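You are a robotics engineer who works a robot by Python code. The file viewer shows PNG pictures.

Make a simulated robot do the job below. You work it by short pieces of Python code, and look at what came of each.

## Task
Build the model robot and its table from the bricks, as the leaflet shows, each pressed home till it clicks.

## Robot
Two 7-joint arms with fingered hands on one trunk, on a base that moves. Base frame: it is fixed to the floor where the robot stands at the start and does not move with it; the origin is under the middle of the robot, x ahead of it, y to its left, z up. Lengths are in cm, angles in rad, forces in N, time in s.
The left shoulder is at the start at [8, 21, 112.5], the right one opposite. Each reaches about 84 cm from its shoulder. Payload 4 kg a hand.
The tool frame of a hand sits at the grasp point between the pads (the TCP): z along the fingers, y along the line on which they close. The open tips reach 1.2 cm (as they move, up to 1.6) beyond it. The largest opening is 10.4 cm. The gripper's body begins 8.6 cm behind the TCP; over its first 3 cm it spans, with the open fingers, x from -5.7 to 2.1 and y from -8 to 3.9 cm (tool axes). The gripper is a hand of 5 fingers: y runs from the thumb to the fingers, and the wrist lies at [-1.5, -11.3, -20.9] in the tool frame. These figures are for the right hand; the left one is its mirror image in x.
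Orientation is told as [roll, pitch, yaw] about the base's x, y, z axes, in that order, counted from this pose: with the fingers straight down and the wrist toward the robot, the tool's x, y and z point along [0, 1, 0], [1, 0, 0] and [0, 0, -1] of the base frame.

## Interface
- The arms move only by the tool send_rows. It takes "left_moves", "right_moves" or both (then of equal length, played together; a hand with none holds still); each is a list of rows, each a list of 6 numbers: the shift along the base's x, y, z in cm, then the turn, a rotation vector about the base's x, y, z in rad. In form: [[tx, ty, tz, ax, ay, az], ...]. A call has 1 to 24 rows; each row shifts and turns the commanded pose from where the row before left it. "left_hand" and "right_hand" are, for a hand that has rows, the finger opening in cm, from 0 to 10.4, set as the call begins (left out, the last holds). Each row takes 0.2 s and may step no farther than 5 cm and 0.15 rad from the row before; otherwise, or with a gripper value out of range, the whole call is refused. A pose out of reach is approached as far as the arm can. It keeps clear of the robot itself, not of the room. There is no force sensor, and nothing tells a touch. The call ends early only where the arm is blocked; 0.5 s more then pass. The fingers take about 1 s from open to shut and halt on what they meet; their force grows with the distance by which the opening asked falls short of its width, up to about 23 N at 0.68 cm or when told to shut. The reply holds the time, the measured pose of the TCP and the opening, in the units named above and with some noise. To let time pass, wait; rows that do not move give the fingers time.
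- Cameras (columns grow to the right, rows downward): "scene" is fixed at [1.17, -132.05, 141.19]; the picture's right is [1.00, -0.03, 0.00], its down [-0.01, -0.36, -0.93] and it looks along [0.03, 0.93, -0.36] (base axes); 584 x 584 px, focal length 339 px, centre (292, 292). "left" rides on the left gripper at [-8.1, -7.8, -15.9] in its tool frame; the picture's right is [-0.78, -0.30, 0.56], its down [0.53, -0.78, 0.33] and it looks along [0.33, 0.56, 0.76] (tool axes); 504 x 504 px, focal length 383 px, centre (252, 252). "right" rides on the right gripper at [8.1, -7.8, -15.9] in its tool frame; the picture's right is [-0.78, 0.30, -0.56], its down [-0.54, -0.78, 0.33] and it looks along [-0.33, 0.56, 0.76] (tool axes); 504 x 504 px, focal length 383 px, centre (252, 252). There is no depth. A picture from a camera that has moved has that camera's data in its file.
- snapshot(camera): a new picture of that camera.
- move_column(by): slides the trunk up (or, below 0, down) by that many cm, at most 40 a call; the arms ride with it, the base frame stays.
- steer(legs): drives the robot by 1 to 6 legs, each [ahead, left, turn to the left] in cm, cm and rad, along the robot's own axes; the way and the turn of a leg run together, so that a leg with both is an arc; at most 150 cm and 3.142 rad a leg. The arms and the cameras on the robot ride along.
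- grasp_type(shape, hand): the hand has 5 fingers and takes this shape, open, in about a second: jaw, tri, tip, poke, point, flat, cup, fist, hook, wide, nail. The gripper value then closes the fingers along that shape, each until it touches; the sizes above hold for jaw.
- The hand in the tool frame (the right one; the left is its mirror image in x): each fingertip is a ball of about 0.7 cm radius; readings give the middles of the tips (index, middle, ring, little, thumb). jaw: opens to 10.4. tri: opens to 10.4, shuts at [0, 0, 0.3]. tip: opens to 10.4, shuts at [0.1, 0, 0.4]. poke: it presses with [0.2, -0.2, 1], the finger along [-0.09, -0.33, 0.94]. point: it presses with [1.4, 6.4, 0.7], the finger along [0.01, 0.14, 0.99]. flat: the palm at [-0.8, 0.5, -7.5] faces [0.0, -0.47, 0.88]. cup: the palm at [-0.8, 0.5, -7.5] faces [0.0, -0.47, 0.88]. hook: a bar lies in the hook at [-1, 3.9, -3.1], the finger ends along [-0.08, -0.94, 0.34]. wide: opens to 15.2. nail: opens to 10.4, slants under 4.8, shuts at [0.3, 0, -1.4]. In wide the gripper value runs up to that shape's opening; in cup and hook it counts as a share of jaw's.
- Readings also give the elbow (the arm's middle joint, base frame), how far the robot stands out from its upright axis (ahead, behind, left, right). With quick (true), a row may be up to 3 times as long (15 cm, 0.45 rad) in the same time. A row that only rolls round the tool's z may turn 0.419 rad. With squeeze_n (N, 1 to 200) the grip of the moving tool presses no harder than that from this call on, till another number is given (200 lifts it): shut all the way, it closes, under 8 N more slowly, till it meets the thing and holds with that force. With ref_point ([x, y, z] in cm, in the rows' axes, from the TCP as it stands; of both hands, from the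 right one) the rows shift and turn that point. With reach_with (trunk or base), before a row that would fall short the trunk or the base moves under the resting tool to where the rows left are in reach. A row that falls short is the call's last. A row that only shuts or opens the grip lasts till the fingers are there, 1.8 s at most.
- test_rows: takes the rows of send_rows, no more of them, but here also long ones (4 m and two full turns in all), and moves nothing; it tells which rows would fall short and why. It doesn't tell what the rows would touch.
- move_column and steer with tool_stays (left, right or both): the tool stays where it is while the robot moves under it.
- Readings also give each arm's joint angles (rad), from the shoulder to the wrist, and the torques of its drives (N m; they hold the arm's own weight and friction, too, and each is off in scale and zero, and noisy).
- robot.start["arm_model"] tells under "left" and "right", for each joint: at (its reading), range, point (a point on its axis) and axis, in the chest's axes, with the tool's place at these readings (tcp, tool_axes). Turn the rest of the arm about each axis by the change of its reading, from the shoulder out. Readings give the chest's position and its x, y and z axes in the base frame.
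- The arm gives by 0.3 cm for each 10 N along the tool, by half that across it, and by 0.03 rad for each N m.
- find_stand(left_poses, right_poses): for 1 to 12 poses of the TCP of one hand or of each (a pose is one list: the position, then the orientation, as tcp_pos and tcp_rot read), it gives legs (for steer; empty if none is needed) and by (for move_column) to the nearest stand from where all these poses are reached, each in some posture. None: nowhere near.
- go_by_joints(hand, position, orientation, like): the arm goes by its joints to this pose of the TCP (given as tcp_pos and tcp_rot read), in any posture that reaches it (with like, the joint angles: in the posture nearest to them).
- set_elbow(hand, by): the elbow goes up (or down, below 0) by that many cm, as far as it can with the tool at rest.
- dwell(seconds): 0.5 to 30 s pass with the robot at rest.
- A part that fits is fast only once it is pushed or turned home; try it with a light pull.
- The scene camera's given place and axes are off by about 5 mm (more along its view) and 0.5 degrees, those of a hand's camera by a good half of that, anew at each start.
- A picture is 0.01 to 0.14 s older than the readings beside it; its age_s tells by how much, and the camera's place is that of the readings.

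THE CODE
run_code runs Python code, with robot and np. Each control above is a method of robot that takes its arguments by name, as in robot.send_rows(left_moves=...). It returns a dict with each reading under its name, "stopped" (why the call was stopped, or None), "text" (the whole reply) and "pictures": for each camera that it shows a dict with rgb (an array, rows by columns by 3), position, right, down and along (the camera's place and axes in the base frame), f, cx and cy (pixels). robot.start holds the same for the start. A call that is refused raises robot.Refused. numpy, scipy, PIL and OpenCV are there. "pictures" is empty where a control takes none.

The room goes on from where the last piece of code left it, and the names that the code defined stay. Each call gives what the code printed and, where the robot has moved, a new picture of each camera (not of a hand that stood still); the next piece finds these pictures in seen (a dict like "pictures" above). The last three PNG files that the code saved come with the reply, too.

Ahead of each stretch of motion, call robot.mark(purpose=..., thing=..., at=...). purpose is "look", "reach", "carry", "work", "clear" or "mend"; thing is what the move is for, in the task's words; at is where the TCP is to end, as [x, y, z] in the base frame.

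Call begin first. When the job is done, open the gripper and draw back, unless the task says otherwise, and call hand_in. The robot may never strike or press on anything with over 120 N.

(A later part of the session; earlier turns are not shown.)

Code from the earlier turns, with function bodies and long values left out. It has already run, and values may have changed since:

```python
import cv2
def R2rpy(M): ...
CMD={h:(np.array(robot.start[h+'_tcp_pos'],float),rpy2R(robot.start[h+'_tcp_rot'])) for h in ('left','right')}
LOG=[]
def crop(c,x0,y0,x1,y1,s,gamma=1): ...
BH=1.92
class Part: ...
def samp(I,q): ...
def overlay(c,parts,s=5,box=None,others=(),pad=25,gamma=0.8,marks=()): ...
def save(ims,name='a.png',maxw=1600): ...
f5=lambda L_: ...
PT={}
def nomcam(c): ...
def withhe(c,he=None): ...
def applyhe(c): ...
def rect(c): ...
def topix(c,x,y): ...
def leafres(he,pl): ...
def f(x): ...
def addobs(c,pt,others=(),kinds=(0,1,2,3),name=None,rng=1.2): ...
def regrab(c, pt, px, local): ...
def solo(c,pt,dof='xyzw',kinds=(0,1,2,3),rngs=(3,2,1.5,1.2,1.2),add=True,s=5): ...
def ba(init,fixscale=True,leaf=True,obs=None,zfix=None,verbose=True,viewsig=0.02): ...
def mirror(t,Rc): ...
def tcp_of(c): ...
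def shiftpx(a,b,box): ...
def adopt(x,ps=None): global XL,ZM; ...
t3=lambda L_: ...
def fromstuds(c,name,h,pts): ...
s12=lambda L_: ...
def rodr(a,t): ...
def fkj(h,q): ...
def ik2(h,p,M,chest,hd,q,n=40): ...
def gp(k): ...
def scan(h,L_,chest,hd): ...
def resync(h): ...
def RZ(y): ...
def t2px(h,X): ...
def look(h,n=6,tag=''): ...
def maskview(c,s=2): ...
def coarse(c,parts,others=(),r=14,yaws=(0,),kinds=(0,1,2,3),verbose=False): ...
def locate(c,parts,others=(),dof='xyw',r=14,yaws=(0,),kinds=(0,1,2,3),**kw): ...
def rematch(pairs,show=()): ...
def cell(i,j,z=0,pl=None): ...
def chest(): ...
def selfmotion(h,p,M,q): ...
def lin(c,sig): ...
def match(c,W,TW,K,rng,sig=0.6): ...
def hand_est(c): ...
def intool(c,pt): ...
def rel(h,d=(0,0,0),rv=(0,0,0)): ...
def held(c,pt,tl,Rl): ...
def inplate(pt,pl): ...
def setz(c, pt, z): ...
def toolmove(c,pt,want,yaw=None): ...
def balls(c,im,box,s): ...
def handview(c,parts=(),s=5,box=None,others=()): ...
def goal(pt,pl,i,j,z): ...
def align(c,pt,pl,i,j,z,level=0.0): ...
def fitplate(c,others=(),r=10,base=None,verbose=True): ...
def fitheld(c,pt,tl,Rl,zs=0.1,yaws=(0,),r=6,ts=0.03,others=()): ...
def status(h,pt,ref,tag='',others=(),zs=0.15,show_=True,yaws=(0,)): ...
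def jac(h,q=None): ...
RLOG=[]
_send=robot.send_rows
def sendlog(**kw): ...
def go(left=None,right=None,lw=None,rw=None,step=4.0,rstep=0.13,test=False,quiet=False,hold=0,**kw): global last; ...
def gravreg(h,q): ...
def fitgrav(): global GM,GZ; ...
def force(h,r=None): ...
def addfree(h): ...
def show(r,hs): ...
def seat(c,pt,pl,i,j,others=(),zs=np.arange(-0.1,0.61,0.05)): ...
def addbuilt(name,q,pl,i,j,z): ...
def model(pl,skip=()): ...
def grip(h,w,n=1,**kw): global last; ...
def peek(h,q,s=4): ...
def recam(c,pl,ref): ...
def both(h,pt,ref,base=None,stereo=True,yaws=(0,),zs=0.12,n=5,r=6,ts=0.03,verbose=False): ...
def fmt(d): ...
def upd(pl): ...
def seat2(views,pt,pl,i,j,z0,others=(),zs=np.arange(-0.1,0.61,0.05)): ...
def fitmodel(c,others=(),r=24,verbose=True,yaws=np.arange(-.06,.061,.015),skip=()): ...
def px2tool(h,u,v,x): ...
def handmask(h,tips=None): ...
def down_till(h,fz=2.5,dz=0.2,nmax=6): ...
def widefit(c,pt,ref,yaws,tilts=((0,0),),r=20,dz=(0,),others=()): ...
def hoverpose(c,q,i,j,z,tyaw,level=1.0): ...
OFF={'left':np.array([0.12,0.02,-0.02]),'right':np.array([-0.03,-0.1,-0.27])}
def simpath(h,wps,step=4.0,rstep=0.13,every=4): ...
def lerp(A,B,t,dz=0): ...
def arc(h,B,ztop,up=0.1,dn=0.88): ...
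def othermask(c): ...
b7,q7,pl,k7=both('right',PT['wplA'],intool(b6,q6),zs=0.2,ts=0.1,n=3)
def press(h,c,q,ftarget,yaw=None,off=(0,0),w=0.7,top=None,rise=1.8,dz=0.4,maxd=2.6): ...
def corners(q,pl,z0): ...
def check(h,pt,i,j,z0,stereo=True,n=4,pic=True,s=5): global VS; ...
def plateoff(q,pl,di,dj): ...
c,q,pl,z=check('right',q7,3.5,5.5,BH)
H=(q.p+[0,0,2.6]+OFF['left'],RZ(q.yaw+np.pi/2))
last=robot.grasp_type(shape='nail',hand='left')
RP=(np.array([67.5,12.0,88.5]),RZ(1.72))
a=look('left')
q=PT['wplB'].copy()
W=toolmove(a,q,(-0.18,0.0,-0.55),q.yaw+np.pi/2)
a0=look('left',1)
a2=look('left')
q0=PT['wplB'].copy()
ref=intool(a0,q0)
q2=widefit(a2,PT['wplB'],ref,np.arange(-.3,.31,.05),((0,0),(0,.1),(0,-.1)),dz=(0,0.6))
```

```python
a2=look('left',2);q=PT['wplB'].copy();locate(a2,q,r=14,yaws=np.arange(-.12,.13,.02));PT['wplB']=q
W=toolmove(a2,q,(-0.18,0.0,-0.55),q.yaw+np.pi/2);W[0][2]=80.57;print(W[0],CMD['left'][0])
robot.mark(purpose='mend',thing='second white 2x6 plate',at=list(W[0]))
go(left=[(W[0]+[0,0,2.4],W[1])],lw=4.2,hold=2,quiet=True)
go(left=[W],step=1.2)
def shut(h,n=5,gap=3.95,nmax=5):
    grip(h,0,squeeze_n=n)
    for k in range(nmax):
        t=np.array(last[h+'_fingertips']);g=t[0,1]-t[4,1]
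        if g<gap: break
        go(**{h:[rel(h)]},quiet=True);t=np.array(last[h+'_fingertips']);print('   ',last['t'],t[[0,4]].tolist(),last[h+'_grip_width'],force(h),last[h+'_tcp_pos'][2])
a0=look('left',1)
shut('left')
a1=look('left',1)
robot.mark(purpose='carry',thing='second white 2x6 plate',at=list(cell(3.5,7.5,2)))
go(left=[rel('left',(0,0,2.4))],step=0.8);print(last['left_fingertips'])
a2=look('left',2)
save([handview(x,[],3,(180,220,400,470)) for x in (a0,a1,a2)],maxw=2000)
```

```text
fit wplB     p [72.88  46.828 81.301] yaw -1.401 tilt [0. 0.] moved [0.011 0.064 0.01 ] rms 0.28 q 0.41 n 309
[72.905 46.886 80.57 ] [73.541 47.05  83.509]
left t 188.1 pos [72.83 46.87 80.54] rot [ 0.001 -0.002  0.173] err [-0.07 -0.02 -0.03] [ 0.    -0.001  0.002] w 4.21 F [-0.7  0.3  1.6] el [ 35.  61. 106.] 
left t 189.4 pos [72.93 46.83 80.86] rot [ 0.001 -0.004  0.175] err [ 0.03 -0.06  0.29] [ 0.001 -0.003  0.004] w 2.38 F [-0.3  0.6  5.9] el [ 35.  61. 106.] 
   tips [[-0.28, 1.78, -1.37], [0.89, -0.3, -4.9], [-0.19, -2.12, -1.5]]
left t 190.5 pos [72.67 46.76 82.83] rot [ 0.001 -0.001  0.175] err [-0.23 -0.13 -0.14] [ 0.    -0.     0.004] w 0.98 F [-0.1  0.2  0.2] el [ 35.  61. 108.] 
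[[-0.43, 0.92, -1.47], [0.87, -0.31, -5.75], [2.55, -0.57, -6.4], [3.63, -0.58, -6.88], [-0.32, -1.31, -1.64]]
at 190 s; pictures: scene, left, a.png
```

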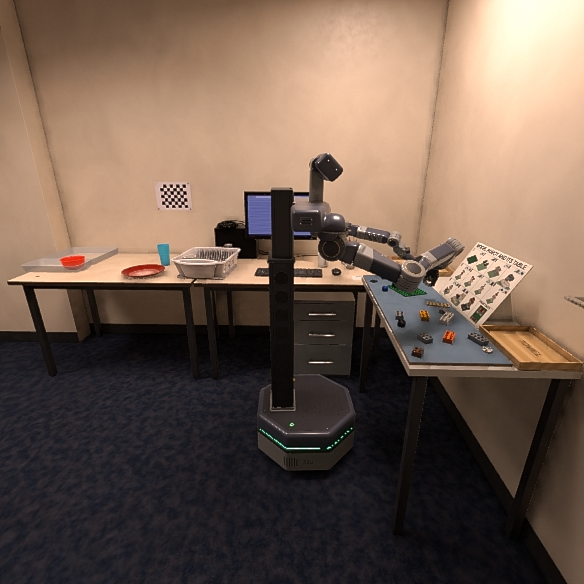

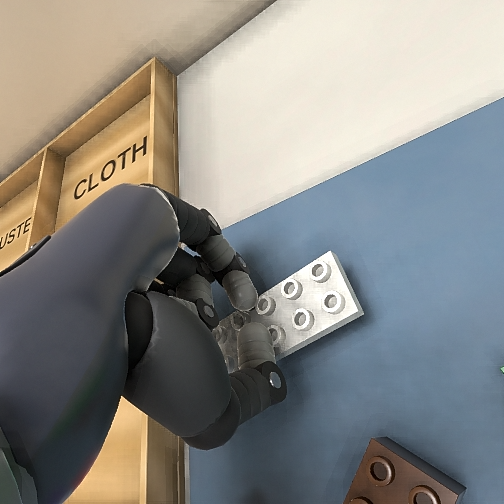

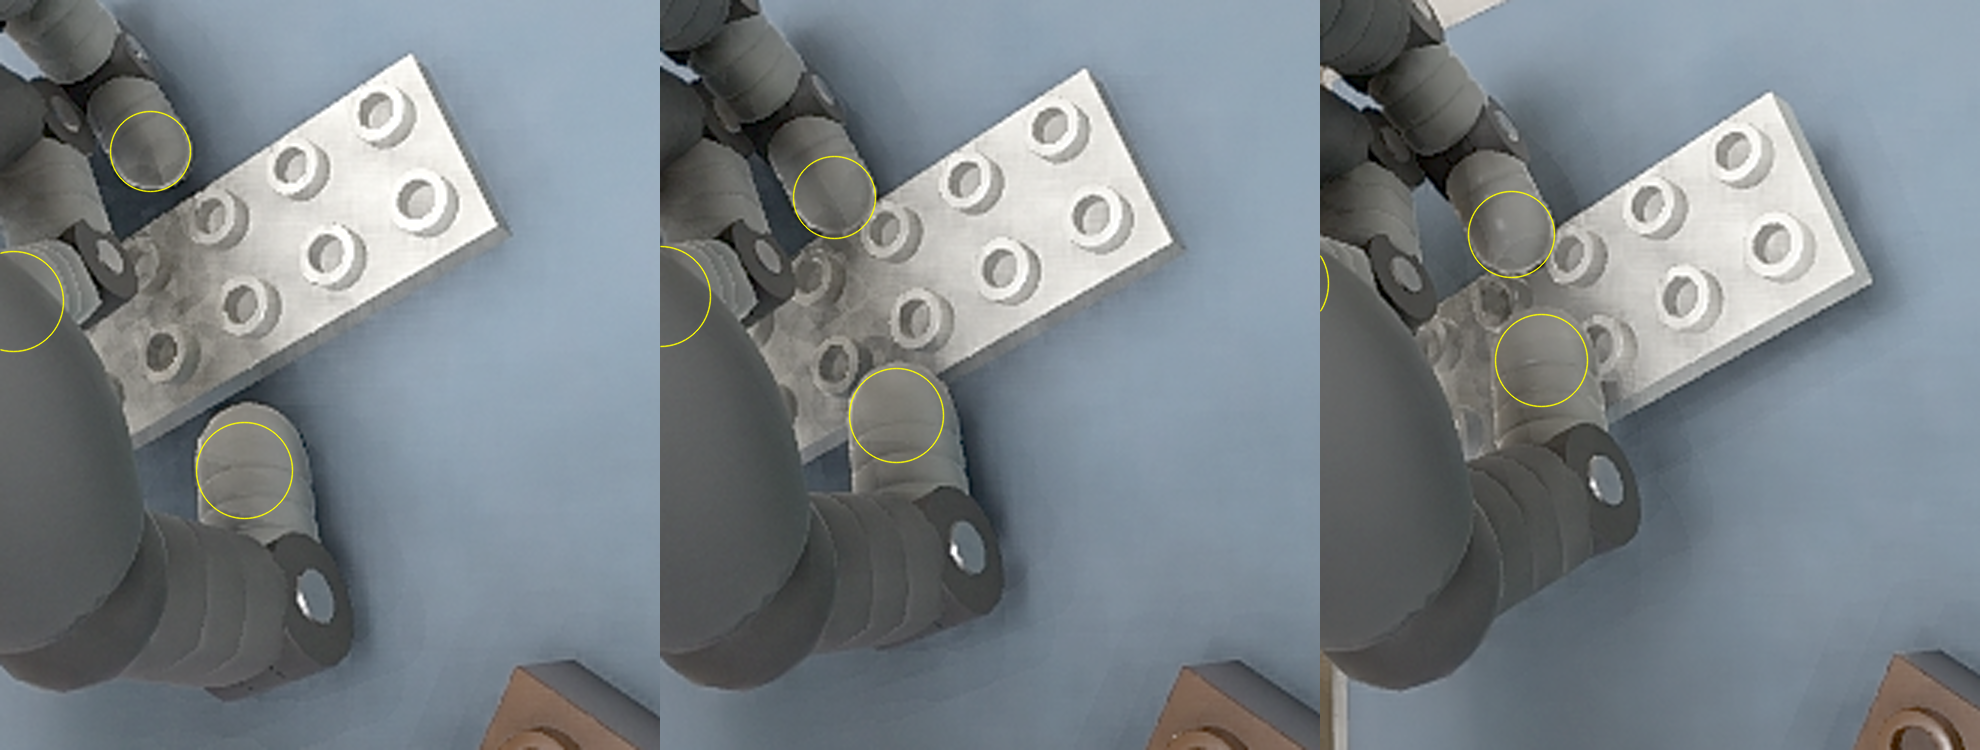

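```python
import inspect
c=look('left')
save([c['rgb']],'l.png')
print(PT['wplB'])
```

```text
<Part object at 0x7fa0cb1810d0>
at 190 s; pictures: l.png
```

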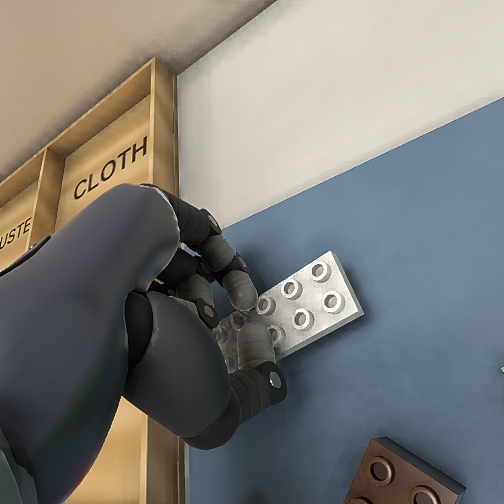

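```python
pt=PT['wplB']; print(vars(pt).keys()); print({k:v for k,v in vars(pt).items() if np.size(v)<10})
print(tcp_of(c))
print(CMD['left'])
```

```text
dict_keys(['name', 'nx', 'ny', 'h', 'kind', 'p', 'R'])
{'name': 'wplB', 'nx': 6, 'ny': 2, 'h': 0.64, 'kind': 'box', 'p': array([72.88 , 46.828, 81.301]), 'R': array([[ 0.169,  0.986,  0.   ],
       [-0.986,  0.169,  0.   ],
       [ 0.   ,  0.   ,  1.   ]])}
(array([72.813, 46.775, 82.804]), array([[-0.171,  0.985,  0.001],
       [ 0.985,  0.171,  0.002],
       [ 0.002,  0.001, -1.   ]]))
(array([72.905, 46.886, 82.97 ]), array([[-0.17 ,  0.985,  0.001],
       [ 0.985,  0.17 ,  0.001],
       [ 0.001,  0.001, -1.   ]]))
at 190 s; pictures: none, as the robot has not moved
```

```python
pt=PT['wplB']
t0,R0=intool(a0,pt);print(t0)
q=widefit(c,pt,(np.array([-0.2,0,0.2]),R0),yaws=(-0.2,-0.1,0,0.1,0.2),tilts=((0,0),(0.1,0),(-0.1,0),(0,0.1),(0,-0.1)),dz=(-0.4,0,0.5,1.2))
save([overlay(c,[q],5,gamma=.8)],'a.png',2000)
```

```text
[-0.123  0.002 -0.602]
  score 0.56 in tool [-0.335 -0.502  0.065] yaw -1.432 tilt [0.005 0.065] z 82.74
  score 0.56 in tool [-0.334 -0.502  0.063] yaw -1.431 tilt [0.006 0.064] z 82.74
  score 0.56 in tool [-0.335 -0.504  0.061] yaw -1.431 tilt [0.006 0.064] z 82.74
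at 190 s; pictures: a.png
```

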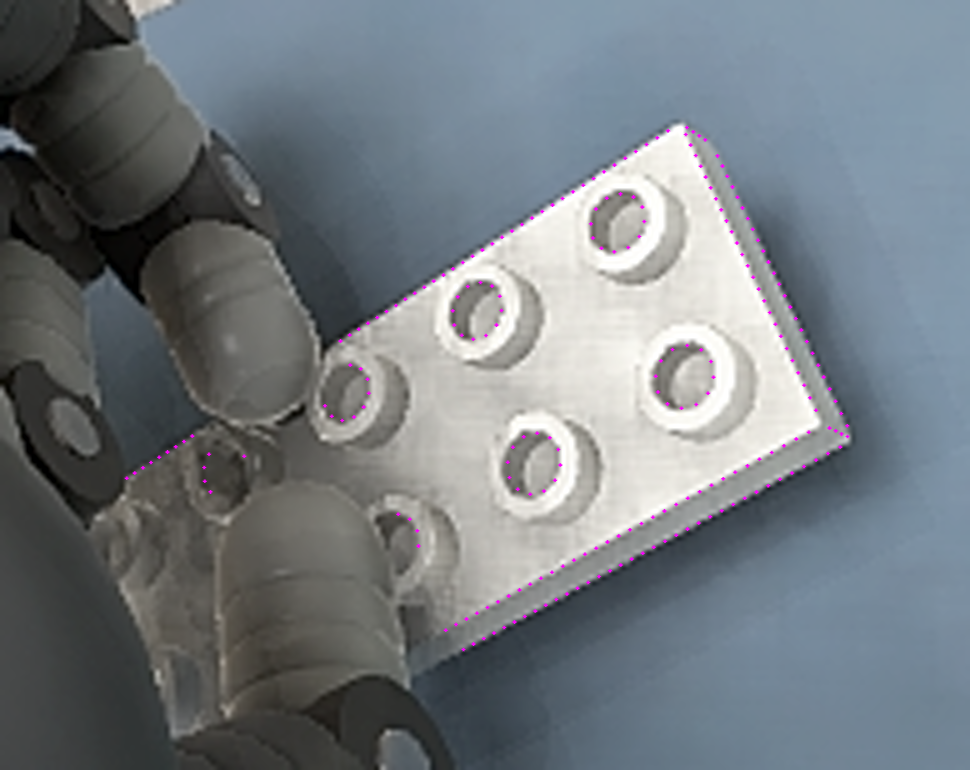

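```python
refB=intool(c,q)
B=hoverpose(c,q,3.5,7.6,BH+1.5,-1.25)
print(B[0],R2rpy(B[1]))
wps=arc('left',B,86.3)
for w in wps: print(w[0],R2rpy(w[1]))
simpath('left',wps,step=1.6,rstep=0.1)
```

```text
[63.448 33.271 85.325] [ 0.016  0.067 -1.253]
[71.959 45.525 85.6  ] [ 0.     0.009 -1.387]
[68.176 40.079 87.3  ] [ 0.006  0.035 -1.328]
[64.583 34.905 86.825] [ 0.013  0.059 -1.271]
[63.637 33.544 86.   ] [ 0.015  0.065 -1.256]
[63.448 33.271 85.325] [ 0.016  0.067 -1.253]
0 [ 0.97  1.42 -1.66  1.44  0.96 -0.98  0.83] margin 0.75 elbow [ 35.  61. 108.]
4 [ 0.95  1.46 -1.65  1.61  0.9  -1.13  1.04] margin 0.70 elbow [ 36.  61. 110.]
8 [ 0.87  1.47 -1.66  1.76  0.82 -1.31  1.27] margin 0.69 elbow [ 38.  60. 110.]
12 [ 0.76  1.44 -1.7   1.84  0.75 -1.46  1.46] margin 0.55 elbow [ 41.  58. 109.]
13 [ 0.76  1.43 -1.71  1.84  0.73 -1.46  1.48] margin 0.55 elbow [ 41.  57. 109.]
at 190 s; pictures: none, as the robot has not moved
```

```python
import types
gl=set()
for n,f in list(globals().items()):
    if isinstance(f,types.FunctionType) and f.__globals__ is globals():
        def names(co):
            s=set(co.co_names)
            for k in co.co_consts:
                if isinstance(k,types.CodeType): s|=names(k)
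            return s
        for x in names(f.__code__):
            if x in globals() and not isinstance(globals()[x],(types.FunctionType,types.ModuleType,type)): gl.add((x,n))
from collections import defaultdict
dd=defaultdict(list)
for x,n in gl: dd[x].append(n)
for x in sorted(dd): print(x,dd[x][:6])
R0=np.array([[0,1,0],[1,0,0],[0,0,-1.]])
print(R2rpy(CMD['left'][1]),last['left_tcp_rot'],R2rpy(CMD['right'][1]),last['right_tcp_rot'])
B=hoverpose(c,q,3.5,7.6,BH+1.5,-1.25)
print(B[0],R2rpy(B[1]))
wps=arc('left',B,86.3)
for w in wps: print(w[0],R2rpy(w[1]))
simpath('left',wps,step=1.6,rstep=0.1)
```

```text
AM ['fkj', 'ik', 'scan', 'fk']
AX ['fkj']
BR0 ['whatvis']
BUILT ['model', 'addbuilt']
CAMT ['px2tool', 't2px', 'tcp_of', 'camat']
CMD ['align', 'rel', 'look', 'resync', 'go', 'toolmove']
FREE ['fitgrav', 'addfree']
G ['fromstuds', 'press']
GAM ['match', 'lin']
GM ['force', 'fitgrav']
GZ ['force', 'fitgrav']
HE ['withhe', 'px2tool', 'ba', 'adopt', 't2px']
HP ['handpts']
KW ['match', 'coarse']
L ['lb']
LB0 ['onleaf', 'topix', 'rectify', 'leafres', 'plan_view', 'ba']
LOG ['snap']
OBS ['rematch', 'addobs', 'ba']
OFF ['hoverpose']
PITCH ['cell', 'inplate']
PO ['fkj']
PRI ['fitplate', 'fitmodel']
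PT ['both', 'model', 'check', 'fitplate', 'cell', 'fitmodel']
R ['seat', 'plateoff', 'addbuilt', 'corners', 'setz', 'adopt']
R0 ['R2rpy', 'rpy2R']
REACH ['press']
RG ['selfmotion', 'simpath', 'ik2']
RLOG ['f', 'sendlog']
S ['sa']
SD ['vis']
TR ['leafres']
TRG ['ba']
VIEWS ['ba', 'adopt', 'leafres']
VS ['check']
XL ['ba', 'adopt']
ZM ['ba', 'adopt', 'fromcorners', 'fromstuds']
h ['corners', 'setz', 'coarse', 'cell', 'press', 'inplate']
ims ['solo', 'peek']
last ['meas', 'press', 'shut', '_hm', 'handmask', 'othermask']
ln ['onleaf', 'leafres', 'plan_view', 'ba']
lu ['plan_view', 'ba', 'onleaf', 'topix', 'rectify', 'leafres']
lv ['plan_view', 'ba', 'onleaf', 'topix', 'rectify', 'leafres']
p ['align', 'corners', 'visible', 'gp', 'seat2', 'overlay']
pad ['save', 'rect']
robot ['snap', 'go']
s_ ['topix', 'rect']
x ['ik', 'plan_view', 'ba']
[ 0.001 -0.001  0.171] [0.001, -0.001, 0.175] [0.   0.   1.72] [-0.004, 0.004, 1.724]
[63.547 32.429 85.325] [ 0.065 -0.018 -1.253]
[71.969 45.441 85.6  ] [ 0.005 -0.007  0.029]
[68.226 39.658 87.3  ] [ 0.03  -0.021 -0.541]
[64.67  34.164 86.825] [ 0.057 -0.021 -1.082]
[63.734 32.718 86.   ] [ 0.063 -0.018 -1.224]
[63.547 32.429 85.325] [ 0.065 -0.018 -1.253]
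0 [ 0.99  1.42 -1.66  1.43  1.02 -0.93  0.72] margin 0.75 elbow [ 35.  61. 108.]
4 [ 1.05  1.45 -1.64  1.52  1.25 -0.87  0.31] margin 0.72 elbow [ 34.  62. 109.]
8 [ 1.06  1.43 -1.6   1.55  1.5  -0.88 -0.17] margin 0.73 elbow [ 33.  62. 108.]
12 [ 1.02  1.38 -1.56  1.54  1.68 -0.97 -0.58] margin 0.78 elbow [ 34.  62. 107.]
16 [ 0.97  1.33 -1.55  1.51  1.76 -1.05 -0.85] margin 0.83 elbow [ 35.  61. 105.]
at 190 s; pictures: none, as the robot has not moved
```

```python
robot.mark(purpose='carry',thing='second white 2x6 plate',at=[float(v) for v in B[0]-[0,0,1.2]])
go(left=wps,step=1.6,rstep=0.1,hold=1)
print(np.array(last['left_fingertips'])[[0,4]])
c,q,pl,k=both('left',PT['wplB'],refB,yaws=(-0.04,0,0.04),zs=0.3,ts=0.1,r=10,verbose=True)
save([overlay(c,[q],4,others=model(pl),gamma=.8),overlay(k,[q],4,others=model(pl),gamma=.8)],'a.png',2000)
```

```text
left t 194.3 pos [63.25 32.22 85.22] rot [ 0.063 -0.018 -1.252] err [-0.3  -0.21 -0.1 ] [-0.001  0.002  0.001] w 0.0 F [-0.2  0.4  0.9] el [ 35.  61. 105.] 
[[-0.43  0.33 -1.39]
 [-0.32 -0.75 -1.58]]
fit plate    p [64.24  28.141 81.279] yaw 1.854 tilt [ 0.003 -0.003] moved [-0.004  0.001  0.     0.001  0.001 -0.   ] rms 0.22 q 0.47 n 1269
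fit wplB     p [62.208 33.302 85.231] yaw -2.849 tilt [-0.001 -0.025] moved [-0.064  0.037 -0.02   0.027 -0.004  0.048] rms 0.23 q 0.36 n 237
   mono   i 3.175 j 7.961 z 3.330 yaw 0.010 tilt [-0.02  0.01] in tool [-0.724 -1.292  0.046]
fit plate    p [64.18  28.174 81.305] yaw 1.856 tilt [ 0.001 -0.   ] moved [ 0.059  0.062 -0.046  0.     0.001  0.006] rms 0.25 q 0.40 n 1695
fit wplB     p [62.277 33.28  85.183] yaw -2.842 tilt [-0.028 -0.02 ] moved [ 0.052 -0.019 -0.048 -0.005 -0.027  0.006] rms 0.29 q 0.21 n 505
   stereo i 3.213 j 7.936 z 3.282 yaw 0.017 tilt [-0.008  0.034] in tool [-0.668 -1.251  0.099]
at 194 s; pictures: scene, left, a.png
```

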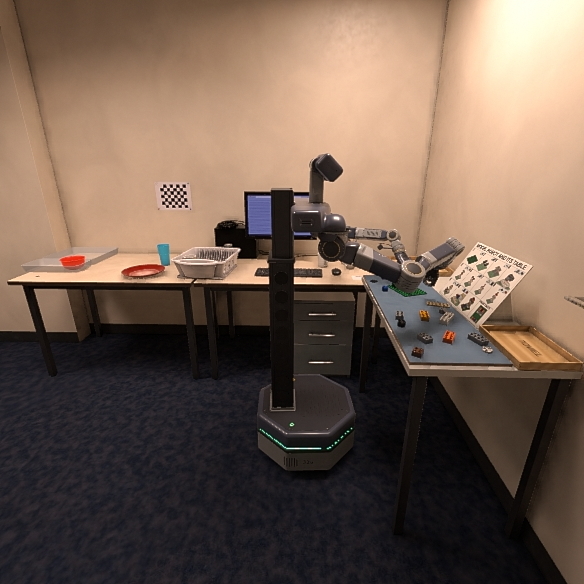

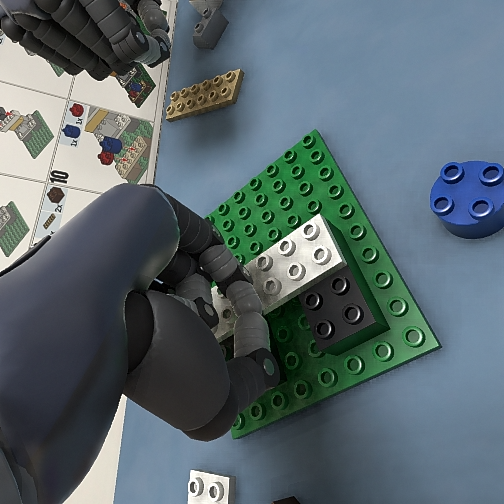

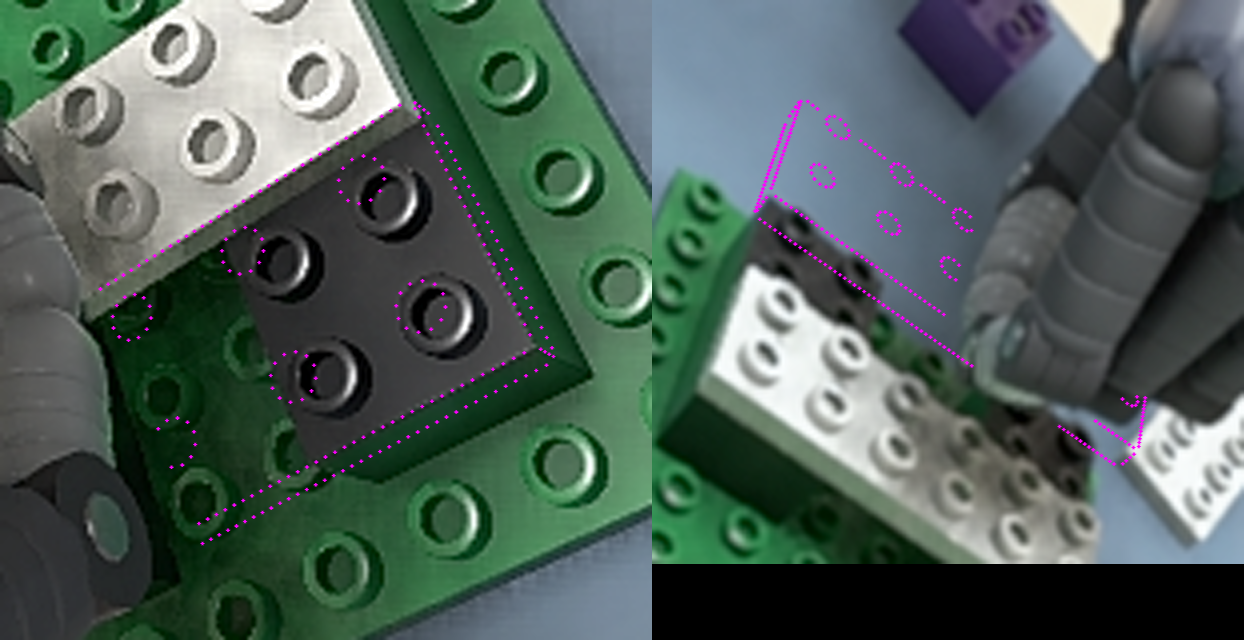

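```python
cl=look('left');cr=look('right')
save([crop(cl,100,380,400,504,4),crop(cr,150,100,450,400,3)],'a.png',2000)
for r,kw in RLOG[-8:]: print(r['t'],r['left_tcp_pos'],r['left_grip_width'],np.array(r['left_fingertips'])[[0,4]].tolist(),kw)
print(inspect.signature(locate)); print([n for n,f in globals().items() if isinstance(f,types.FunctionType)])
```

```text
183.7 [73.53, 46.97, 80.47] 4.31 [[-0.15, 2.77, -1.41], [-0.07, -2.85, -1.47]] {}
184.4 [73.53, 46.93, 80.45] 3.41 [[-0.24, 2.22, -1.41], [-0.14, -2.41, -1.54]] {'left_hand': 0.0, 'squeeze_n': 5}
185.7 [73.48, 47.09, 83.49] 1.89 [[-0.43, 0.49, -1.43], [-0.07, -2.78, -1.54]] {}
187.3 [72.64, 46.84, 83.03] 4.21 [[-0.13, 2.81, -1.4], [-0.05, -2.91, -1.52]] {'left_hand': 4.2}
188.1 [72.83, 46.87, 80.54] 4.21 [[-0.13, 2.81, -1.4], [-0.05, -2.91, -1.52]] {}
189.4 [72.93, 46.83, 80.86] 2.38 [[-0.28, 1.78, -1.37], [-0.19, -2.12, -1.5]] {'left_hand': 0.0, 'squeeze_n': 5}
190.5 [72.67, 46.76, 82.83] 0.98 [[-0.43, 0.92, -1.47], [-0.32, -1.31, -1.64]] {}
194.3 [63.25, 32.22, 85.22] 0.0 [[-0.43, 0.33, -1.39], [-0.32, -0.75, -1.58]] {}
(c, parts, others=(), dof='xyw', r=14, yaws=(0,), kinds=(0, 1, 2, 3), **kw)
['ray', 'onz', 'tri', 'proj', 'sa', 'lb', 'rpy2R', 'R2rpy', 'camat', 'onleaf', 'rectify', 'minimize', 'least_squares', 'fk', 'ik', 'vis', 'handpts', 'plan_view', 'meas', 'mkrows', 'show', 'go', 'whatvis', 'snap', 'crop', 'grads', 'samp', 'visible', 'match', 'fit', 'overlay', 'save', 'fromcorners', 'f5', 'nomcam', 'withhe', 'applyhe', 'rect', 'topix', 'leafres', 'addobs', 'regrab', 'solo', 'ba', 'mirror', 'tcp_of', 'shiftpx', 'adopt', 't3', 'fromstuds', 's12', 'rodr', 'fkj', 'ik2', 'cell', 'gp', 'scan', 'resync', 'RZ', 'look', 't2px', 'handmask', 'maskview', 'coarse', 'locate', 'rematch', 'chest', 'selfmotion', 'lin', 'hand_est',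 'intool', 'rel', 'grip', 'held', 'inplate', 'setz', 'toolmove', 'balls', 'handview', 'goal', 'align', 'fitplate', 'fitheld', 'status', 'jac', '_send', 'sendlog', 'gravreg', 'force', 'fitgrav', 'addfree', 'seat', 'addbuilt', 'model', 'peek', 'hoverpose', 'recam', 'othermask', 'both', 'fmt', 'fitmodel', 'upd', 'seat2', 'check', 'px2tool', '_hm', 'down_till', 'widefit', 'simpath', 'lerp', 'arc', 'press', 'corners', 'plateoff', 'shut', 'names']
at 194 s; pictures: a.png
```

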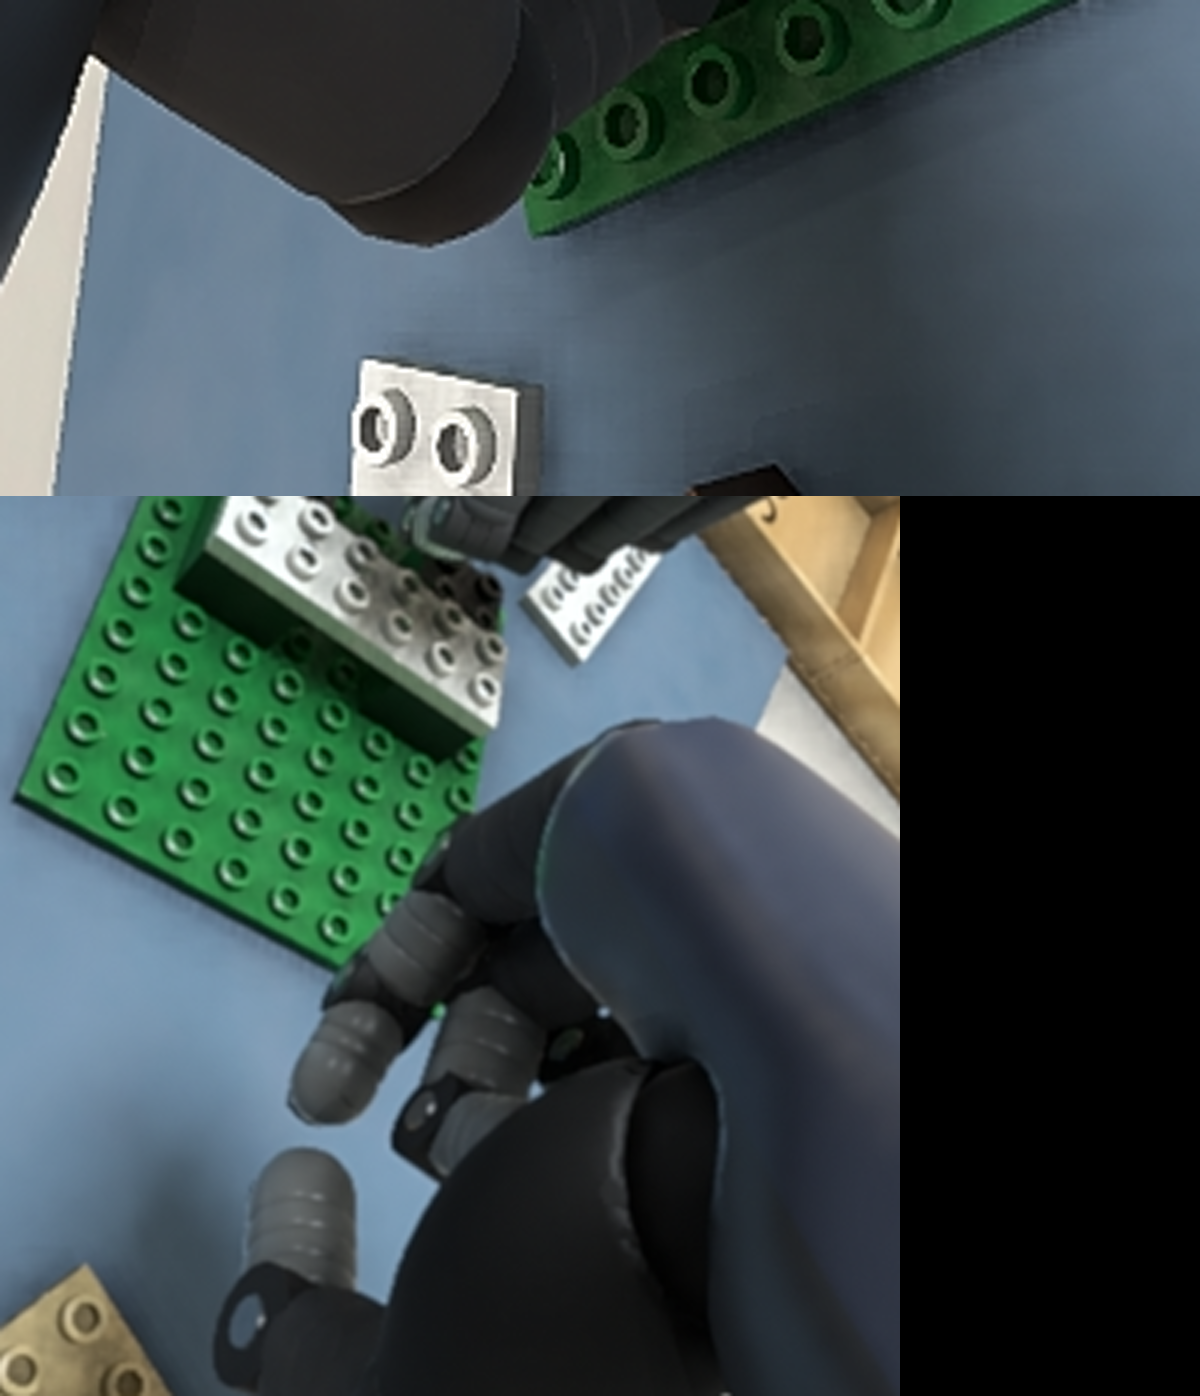

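```python
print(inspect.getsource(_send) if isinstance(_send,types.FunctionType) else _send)
for r,kw in RLOG:
    for h in ('left','right'):
        pass
prev={}
for n,(r,kw) in enumerate(RLOG):
    for h in ('left','right'):
        key=(tuple(np.round(r[h+'_tcp_pos'],0)),round(r[h+'_grip_width'],1))
        p_=np.array(r[h+'_tcp_pos'])
        if h in prev and np.abs(p_-prev[h][0]).max()<0.17 and abs(r[h+'_grip_width']-prev[h][1])<0.1 and h+'_hand' not in kw: continue
        prev[h]=(p_,r[h+'_grip_width'])
        t=np.array(r[h+'_fingertips']);print(n,r['t'],h[0],r[h+'_shape'],r[h+'_tcp_pos'],'w',r[h+'_grip_width'],t[0].tolist(),t[1].tolist(),t[4].tolist(),force(h,r).tolist(),kw)
print(RLOG[-1][0].keys())
```

```text
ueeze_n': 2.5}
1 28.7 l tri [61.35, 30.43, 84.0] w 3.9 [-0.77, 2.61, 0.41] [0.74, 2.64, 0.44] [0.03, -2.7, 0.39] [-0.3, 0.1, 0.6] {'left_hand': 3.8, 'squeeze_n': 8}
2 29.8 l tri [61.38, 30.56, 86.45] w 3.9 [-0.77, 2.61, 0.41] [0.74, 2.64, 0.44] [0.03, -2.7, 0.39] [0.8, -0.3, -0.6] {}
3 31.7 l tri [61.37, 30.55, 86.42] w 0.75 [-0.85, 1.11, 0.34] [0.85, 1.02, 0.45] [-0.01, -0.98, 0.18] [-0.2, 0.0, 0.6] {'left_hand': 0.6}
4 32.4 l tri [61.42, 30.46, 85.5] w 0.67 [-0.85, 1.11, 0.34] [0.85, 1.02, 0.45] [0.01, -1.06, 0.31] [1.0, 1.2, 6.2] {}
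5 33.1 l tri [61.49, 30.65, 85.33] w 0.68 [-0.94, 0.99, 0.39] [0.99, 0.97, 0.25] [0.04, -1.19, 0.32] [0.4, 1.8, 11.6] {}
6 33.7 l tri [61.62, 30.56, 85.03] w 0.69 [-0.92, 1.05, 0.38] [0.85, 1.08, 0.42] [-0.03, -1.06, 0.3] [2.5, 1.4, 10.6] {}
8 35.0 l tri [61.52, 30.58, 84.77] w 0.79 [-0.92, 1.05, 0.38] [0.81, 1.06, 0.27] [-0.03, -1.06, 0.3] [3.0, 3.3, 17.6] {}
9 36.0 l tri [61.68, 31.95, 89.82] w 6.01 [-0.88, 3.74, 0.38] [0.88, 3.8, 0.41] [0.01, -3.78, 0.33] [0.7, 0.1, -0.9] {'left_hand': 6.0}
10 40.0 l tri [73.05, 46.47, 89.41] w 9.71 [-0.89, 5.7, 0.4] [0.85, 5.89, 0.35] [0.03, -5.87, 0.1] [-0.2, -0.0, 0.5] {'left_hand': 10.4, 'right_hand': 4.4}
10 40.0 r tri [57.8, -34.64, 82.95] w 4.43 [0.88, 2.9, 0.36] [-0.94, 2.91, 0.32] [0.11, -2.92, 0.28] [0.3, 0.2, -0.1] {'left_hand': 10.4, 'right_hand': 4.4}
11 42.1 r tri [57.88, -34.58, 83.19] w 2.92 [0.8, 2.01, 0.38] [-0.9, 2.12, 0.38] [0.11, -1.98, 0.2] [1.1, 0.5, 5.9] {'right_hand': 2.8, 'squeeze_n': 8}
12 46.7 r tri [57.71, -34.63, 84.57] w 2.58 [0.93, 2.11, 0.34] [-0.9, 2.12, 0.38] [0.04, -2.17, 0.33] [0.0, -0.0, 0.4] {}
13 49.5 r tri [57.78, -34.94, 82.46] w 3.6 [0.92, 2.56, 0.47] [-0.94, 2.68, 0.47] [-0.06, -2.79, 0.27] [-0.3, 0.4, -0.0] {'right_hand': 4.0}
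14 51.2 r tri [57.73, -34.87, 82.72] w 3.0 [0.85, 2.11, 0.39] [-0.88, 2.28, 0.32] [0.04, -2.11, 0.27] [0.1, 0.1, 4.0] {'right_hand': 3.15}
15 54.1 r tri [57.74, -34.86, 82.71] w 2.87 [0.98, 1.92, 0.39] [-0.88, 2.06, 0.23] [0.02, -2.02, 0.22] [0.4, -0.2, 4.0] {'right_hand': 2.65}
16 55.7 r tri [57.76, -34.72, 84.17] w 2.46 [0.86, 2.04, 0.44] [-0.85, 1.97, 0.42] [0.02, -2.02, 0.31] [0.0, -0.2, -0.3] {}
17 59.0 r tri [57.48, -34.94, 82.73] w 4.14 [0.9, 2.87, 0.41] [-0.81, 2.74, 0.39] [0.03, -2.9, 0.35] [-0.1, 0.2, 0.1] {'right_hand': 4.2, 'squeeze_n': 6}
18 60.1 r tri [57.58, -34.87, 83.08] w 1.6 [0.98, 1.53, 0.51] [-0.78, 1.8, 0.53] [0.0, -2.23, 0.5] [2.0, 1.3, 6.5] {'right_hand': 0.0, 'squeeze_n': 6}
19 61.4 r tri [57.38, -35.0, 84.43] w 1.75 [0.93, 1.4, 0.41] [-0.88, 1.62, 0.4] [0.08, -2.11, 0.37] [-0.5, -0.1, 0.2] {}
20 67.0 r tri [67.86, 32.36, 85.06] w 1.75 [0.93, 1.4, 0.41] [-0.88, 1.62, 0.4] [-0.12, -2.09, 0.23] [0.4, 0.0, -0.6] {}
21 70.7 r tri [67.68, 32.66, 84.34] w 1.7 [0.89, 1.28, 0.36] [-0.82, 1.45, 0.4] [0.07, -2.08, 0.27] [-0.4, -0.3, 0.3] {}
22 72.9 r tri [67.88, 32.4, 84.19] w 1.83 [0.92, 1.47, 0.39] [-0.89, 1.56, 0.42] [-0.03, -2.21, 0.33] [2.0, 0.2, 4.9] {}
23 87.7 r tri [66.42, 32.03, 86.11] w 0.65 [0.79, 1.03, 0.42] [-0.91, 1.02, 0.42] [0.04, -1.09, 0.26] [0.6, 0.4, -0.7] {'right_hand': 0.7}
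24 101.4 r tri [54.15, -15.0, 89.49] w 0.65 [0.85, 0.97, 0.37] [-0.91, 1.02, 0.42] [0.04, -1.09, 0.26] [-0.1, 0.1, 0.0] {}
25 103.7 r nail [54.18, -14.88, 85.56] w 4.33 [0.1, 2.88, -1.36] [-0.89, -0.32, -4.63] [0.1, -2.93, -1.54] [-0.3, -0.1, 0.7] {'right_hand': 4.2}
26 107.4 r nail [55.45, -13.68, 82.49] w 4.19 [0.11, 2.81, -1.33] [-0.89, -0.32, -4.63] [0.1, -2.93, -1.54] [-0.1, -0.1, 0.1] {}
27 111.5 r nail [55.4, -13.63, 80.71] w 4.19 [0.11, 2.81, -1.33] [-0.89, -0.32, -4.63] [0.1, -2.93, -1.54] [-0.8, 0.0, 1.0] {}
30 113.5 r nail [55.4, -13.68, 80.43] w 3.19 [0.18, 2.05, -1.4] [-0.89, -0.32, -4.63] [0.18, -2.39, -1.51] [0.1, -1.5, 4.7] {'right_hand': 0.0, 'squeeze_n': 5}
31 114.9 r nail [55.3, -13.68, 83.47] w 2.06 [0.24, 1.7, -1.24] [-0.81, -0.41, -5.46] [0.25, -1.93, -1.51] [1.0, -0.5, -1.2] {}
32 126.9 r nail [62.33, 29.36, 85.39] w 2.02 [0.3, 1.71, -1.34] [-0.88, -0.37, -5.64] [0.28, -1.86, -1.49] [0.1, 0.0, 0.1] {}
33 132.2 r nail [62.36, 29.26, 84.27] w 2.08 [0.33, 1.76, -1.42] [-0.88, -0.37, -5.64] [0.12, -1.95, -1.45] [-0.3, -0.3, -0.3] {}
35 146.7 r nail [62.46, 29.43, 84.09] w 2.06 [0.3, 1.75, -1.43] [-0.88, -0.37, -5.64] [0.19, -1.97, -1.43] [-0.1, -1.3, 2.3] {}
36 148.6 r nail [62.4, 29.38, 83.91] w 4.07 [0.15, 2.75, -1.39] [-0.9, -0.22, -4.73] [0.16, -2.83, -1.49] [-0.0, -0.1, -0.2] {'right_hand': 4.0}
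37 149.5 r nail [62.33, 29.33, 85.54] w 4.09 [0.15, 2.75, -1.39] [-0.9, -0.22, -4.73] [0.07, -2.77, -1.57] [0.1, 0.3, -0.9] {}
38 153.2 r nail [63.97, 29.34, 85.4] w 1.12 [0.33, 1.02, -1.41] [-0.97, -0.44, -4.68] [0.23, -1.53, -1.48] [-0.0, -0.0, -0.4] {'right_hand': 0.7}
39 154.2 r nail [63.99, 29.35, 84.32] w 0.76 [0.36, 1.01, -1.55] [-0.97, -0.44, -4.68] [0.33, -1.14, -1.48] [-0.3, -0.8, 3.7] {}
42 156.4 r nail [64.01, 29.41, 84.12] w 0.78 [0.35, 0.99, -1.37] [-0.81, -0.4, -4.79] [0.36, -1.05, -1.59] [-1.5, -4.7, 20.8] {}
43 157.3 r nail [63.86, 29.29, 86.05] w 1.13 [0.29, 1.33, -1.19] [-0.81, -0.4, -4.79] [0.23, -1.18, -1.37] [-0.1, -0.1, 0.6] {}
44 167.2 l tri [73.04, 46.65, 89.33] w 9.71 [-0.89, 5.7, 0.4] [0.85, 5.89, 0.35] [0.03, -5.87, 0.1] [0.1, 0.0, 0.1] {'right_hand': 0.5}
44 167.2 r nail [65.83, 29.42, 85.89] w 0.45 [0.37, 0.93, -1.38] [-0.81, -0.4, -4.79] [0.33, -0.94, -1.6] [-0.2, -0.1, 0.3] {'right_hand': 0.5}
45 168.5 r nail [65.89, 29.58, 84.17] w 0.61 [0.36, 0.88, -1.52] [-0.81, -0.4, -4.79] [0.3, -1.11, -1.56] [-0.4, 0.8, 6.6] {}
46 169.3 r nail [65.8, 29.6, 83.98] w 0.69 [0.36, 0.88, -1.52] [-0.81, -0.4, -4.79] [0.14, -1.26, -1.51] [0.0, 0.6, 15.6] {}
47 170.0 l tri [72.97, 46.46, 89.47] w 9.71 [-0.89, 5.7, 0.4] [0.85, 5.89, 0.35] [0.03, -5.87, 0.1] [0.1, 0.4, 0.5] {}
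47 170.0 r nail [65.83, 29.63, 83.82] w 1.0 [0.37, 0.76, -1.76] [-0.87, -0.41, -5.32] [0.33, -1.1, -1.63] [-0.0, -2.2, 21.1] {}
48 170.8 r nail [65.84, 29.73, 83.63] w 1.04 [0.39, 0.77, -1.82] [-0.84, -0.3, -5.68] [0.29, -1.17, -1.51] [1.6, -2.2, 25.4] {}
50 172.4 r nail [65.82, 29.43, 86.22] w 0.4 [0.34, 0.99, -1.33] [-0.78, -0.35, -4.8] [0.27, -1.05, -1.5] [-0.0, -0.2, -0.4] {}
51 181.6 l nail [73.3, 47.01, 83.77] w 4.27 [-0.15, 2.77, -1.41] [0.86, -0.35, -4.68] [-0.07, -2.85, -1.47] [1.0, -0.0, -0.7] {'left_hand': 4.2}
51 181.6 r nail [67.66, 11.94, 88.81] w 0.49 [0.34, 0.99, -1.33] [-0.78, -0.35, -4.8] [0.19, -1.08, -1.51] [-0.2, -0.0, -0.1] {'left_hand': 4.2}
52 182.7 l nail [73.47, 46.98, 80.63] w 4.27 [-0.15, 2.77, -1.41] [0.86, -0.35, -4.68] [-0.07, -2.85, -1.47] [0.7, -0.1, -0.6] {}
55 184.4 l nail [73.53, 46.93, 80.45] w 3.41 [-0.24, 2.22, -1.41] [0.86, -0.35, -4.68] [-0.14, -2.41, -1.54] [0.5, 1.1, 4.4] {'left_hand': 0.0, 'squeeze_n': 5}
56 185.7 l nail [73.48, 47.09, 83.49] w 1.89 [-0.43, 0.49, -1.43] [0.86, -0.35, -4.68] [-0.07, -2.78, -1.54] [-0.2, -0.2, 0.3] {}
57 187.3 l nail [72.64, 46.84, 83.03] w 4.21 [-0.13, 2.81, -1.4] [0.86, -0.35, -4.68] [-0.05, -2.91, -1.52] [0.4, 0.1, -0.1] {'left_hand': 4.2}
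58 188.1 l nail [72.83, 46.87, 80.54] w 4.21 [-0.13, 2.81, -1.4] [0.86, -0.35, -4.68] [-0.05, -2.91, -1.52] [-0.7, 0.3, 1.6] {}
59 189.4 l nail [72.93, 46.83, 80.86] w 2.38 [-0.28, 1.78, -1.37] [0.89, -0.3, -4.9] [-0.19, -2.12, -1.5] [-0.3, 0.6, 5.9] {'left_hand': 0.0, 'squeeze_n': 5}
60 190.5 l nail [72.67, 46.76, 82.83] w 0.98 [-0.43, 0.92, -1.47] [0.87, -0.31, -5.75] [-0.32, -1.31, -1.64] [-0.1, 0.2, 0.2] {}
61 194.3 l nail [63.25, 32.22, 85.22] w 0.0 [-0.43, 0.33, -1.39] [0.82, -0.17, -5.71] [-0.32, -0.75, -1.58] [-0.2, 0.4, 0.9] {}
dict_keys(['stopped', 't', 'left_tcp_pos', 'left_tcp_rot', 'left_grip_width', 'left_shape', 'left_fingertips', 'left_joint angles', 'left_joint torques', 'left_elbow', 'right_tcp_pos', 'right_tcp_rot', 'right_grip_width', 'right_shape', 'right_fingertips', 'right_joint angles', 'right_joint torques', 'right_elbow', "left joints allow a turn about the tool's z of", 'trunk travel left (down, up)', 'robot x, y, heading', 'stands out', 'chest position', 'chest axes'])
at 194 s; pictures: none, as the robot has not moved
```

```python
print(type(LOG),len(LOG))
try:
    for n,x in enumerate(LOG):
        print(n,type(x), (x[0],x[1]) if isinstance(x,tuple) and not isinstance(x[1],dict) else ({k:v for k,v in x.items() if k in('h','tag','t')} if isinstance(x,dict) else [type(y) if isinstance(y,dict) else y for y in x]))
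except Exception as e: print(e)
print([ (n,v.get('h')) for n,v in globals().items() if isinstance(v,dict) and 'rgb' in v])
```

```text
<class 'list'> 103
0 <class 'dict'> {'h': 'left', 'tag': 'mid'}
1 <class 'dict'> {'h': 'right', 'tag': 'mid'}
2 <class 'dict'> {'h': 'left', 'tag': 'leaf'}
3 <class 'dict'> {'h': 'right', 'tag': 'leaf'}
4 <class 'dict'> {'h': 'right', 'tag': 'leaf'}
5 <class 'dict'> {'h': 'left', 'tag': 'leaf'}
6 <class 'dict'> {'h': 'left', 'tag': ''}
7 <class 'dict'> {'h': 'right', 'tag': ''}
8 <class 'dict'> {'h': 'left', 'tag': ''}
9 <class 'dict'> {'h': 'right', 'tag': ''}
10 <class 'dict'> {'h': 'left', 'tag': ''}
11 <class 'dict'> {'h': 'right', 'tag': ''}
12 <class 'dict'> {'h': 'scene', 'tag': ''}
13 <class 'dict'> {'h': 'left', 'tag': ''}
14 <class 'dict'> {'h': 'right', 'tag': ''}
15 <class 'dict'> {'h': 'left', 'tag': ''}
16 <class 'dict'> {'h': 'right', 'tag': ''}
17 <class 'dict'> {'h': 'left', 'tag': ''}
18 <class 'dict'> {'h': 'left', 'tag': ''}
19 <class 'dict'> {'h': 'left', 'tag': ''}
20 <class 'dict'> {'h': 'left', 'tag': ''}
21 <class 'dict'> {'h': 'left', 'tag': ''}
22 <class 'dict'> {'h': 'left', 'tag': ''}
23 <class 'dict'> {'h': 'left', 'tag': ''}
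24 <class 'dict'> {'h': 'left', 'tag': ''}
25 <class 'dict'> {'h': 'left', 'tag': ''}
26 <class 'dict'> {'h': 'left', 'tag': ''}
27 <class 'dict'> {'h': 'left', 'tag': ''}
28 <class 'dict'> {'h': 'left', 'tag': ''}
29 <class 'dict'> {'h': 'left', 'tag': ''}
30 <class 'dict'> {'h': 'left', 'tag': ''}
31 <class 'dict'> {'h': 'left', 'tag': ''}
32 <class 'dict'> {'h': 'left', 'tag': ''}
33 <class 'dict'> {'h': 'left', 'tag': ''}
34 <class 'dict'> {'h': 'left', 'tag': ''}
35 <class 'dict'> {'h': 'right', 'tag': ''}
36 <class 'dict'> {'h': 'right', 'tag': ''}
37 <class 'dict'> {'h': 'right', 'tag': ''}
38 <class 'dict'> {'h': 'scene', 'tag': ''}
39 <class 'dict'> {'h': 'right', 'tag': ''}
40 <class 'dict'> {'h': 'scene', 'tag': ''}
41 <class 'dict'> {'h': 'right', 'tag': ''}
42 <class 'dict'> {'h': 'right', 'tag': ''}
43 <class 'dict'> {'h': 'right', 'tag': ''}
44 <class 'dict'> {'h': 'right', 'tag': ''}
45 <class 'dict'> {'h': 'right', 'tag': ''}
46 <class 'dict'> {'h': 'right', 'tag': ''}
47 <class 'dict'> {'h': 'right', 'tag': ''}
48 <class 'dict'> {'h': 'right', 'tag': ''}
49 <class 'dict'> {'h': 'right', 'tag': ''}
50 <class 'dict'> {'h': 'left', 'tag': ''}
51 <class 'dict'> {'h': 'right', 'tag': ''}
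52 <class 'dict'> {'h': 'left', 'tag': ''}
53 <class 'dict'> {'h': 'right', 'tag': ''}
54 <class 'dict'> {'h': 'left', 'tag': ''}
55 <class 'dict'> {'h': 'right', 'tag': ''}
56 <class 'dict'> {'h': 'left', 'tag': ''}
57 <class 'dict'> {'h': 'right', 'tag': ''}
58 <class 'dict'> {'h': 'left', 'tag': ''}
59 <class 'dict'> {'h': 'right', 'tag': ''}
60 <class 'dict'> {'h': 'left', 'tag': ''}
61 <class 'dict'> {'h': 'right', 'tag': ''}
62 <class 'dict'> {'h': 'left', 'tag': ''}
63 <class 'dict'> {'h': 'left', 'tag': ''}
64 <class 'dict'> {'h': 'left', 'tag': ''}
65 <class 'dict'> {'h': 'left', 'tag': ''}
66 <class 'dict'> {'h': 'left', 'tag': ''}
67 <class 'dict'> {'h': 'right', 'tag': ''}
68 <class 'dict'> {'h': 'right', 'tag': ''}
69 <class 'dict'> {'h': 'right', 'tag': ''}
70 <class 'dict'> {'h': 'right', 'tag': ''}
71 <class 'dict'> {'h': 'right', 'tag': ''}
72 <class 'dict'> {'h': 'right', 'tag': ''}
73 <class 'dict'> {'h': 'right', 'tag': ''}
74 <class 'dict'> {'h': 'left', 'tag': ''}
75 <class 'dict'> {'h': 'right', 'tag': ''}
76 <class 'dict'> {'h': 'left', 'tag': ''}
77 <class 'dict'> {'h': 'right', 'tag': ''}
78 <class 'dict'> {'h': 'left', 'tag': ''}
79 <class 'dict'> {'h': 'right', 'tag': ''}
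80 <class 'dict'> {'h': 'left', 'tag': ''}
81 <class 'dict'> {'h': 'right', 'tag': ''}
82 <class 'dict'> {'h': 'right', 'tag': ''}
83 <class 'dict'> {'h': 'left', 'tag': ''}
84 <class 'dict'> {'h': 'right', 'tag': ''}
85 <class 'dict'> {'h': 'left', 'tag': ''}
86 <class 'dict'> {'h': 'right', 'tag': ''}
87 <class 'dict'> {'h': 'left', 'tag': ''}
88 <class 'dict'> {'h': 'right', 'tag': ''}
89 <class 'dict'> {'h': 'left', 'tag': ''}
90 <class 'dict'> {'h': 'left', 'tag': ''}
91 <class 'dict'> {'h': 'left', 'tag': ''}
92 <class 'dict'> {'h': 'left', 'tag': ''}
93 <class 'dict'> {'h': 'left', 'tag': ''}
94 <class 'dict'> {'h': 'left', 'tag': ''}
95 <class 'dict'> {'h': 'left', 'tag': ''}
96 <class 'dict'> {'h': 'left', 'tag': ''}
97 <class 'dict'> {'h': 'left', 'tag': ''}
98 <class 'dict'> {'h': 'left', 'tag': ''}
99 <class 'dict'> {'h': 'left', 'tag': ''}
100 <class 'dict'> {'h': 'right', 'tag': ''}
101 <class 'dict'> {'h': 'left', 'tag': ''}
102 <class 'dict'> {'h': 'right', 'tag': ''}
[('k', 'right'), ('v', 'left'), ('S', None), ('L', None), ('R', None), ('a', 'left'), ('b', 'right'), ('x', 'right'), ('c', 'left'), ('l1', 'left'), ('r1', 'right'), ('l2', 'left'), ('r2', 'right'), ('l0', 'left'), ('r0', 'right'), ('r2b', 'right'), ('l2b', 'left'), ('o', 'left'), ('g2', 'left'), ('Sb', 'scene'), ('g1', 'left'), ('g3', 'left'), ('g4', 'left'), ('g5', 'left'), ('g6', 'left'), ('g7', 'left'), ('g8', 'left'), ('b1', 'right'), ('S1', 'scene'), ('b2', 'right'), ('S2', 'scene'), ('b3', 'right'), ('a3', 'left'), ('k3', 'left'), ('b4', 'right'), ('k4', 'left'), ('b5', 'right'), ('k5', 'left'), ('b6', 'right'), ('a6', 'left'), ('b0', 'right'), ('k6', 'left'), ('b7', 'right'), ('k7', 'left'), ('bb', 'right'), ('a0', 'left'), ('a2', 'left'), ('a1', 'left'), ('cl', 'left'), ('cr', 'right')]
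at 194 s; pictures: none, as the robot has not moved
```

```python
def tile_(ims,nc):
    h_=max(i.shape[0] for i in ims);w_=max(i.shape[1] for i in ims);nr=-(-len(ims)//nc);o_=np.zeros((nr*h_,nc*w_,3),np.uint8)
    for n,i in enumerate(ims): o_[n//nc*h_:n//nc*h_+i.shape[0],n%nc*w_:n%nc*w_+i.shape[1]]=i
    return o_
from PIL import Image
def lab(im,s): 
    im=np.ascontiguousarray(im);cv2.putText(im,s,(5,20),cv2.FONT_HERSHEY_SIMPLEX,0.6,(255,255,0),2);return im
Image.fromarray(tile_([lab(crop(LOG[n],180,240,340,410,4,.7),'%d z%.2f'%(n,tcp_of(LOG[n])[0][2])) for n in (91,92,93,94,95,96)],3)).save('a.png')
Image.fromarray(tile_([lab(crop(LOG[n],164,240,324,410,4,.7),'%d z%.2f'%(n,tcp_of(LOG[n])[0][2])) for n in (68,69,70,71,72,73)],3)).save('b.png')
Image.fromarray(tile_([lab(crop(LOG[n],150,230,310,400,4,.55),'%d z%.2f'%(n,tcp_of(LOG[n])[0][2])) for n in (42,43,44,45,46,47)],3)).save('c.png')
```

```text
at 194 s; pictures: a.png, b.png, c.png
```

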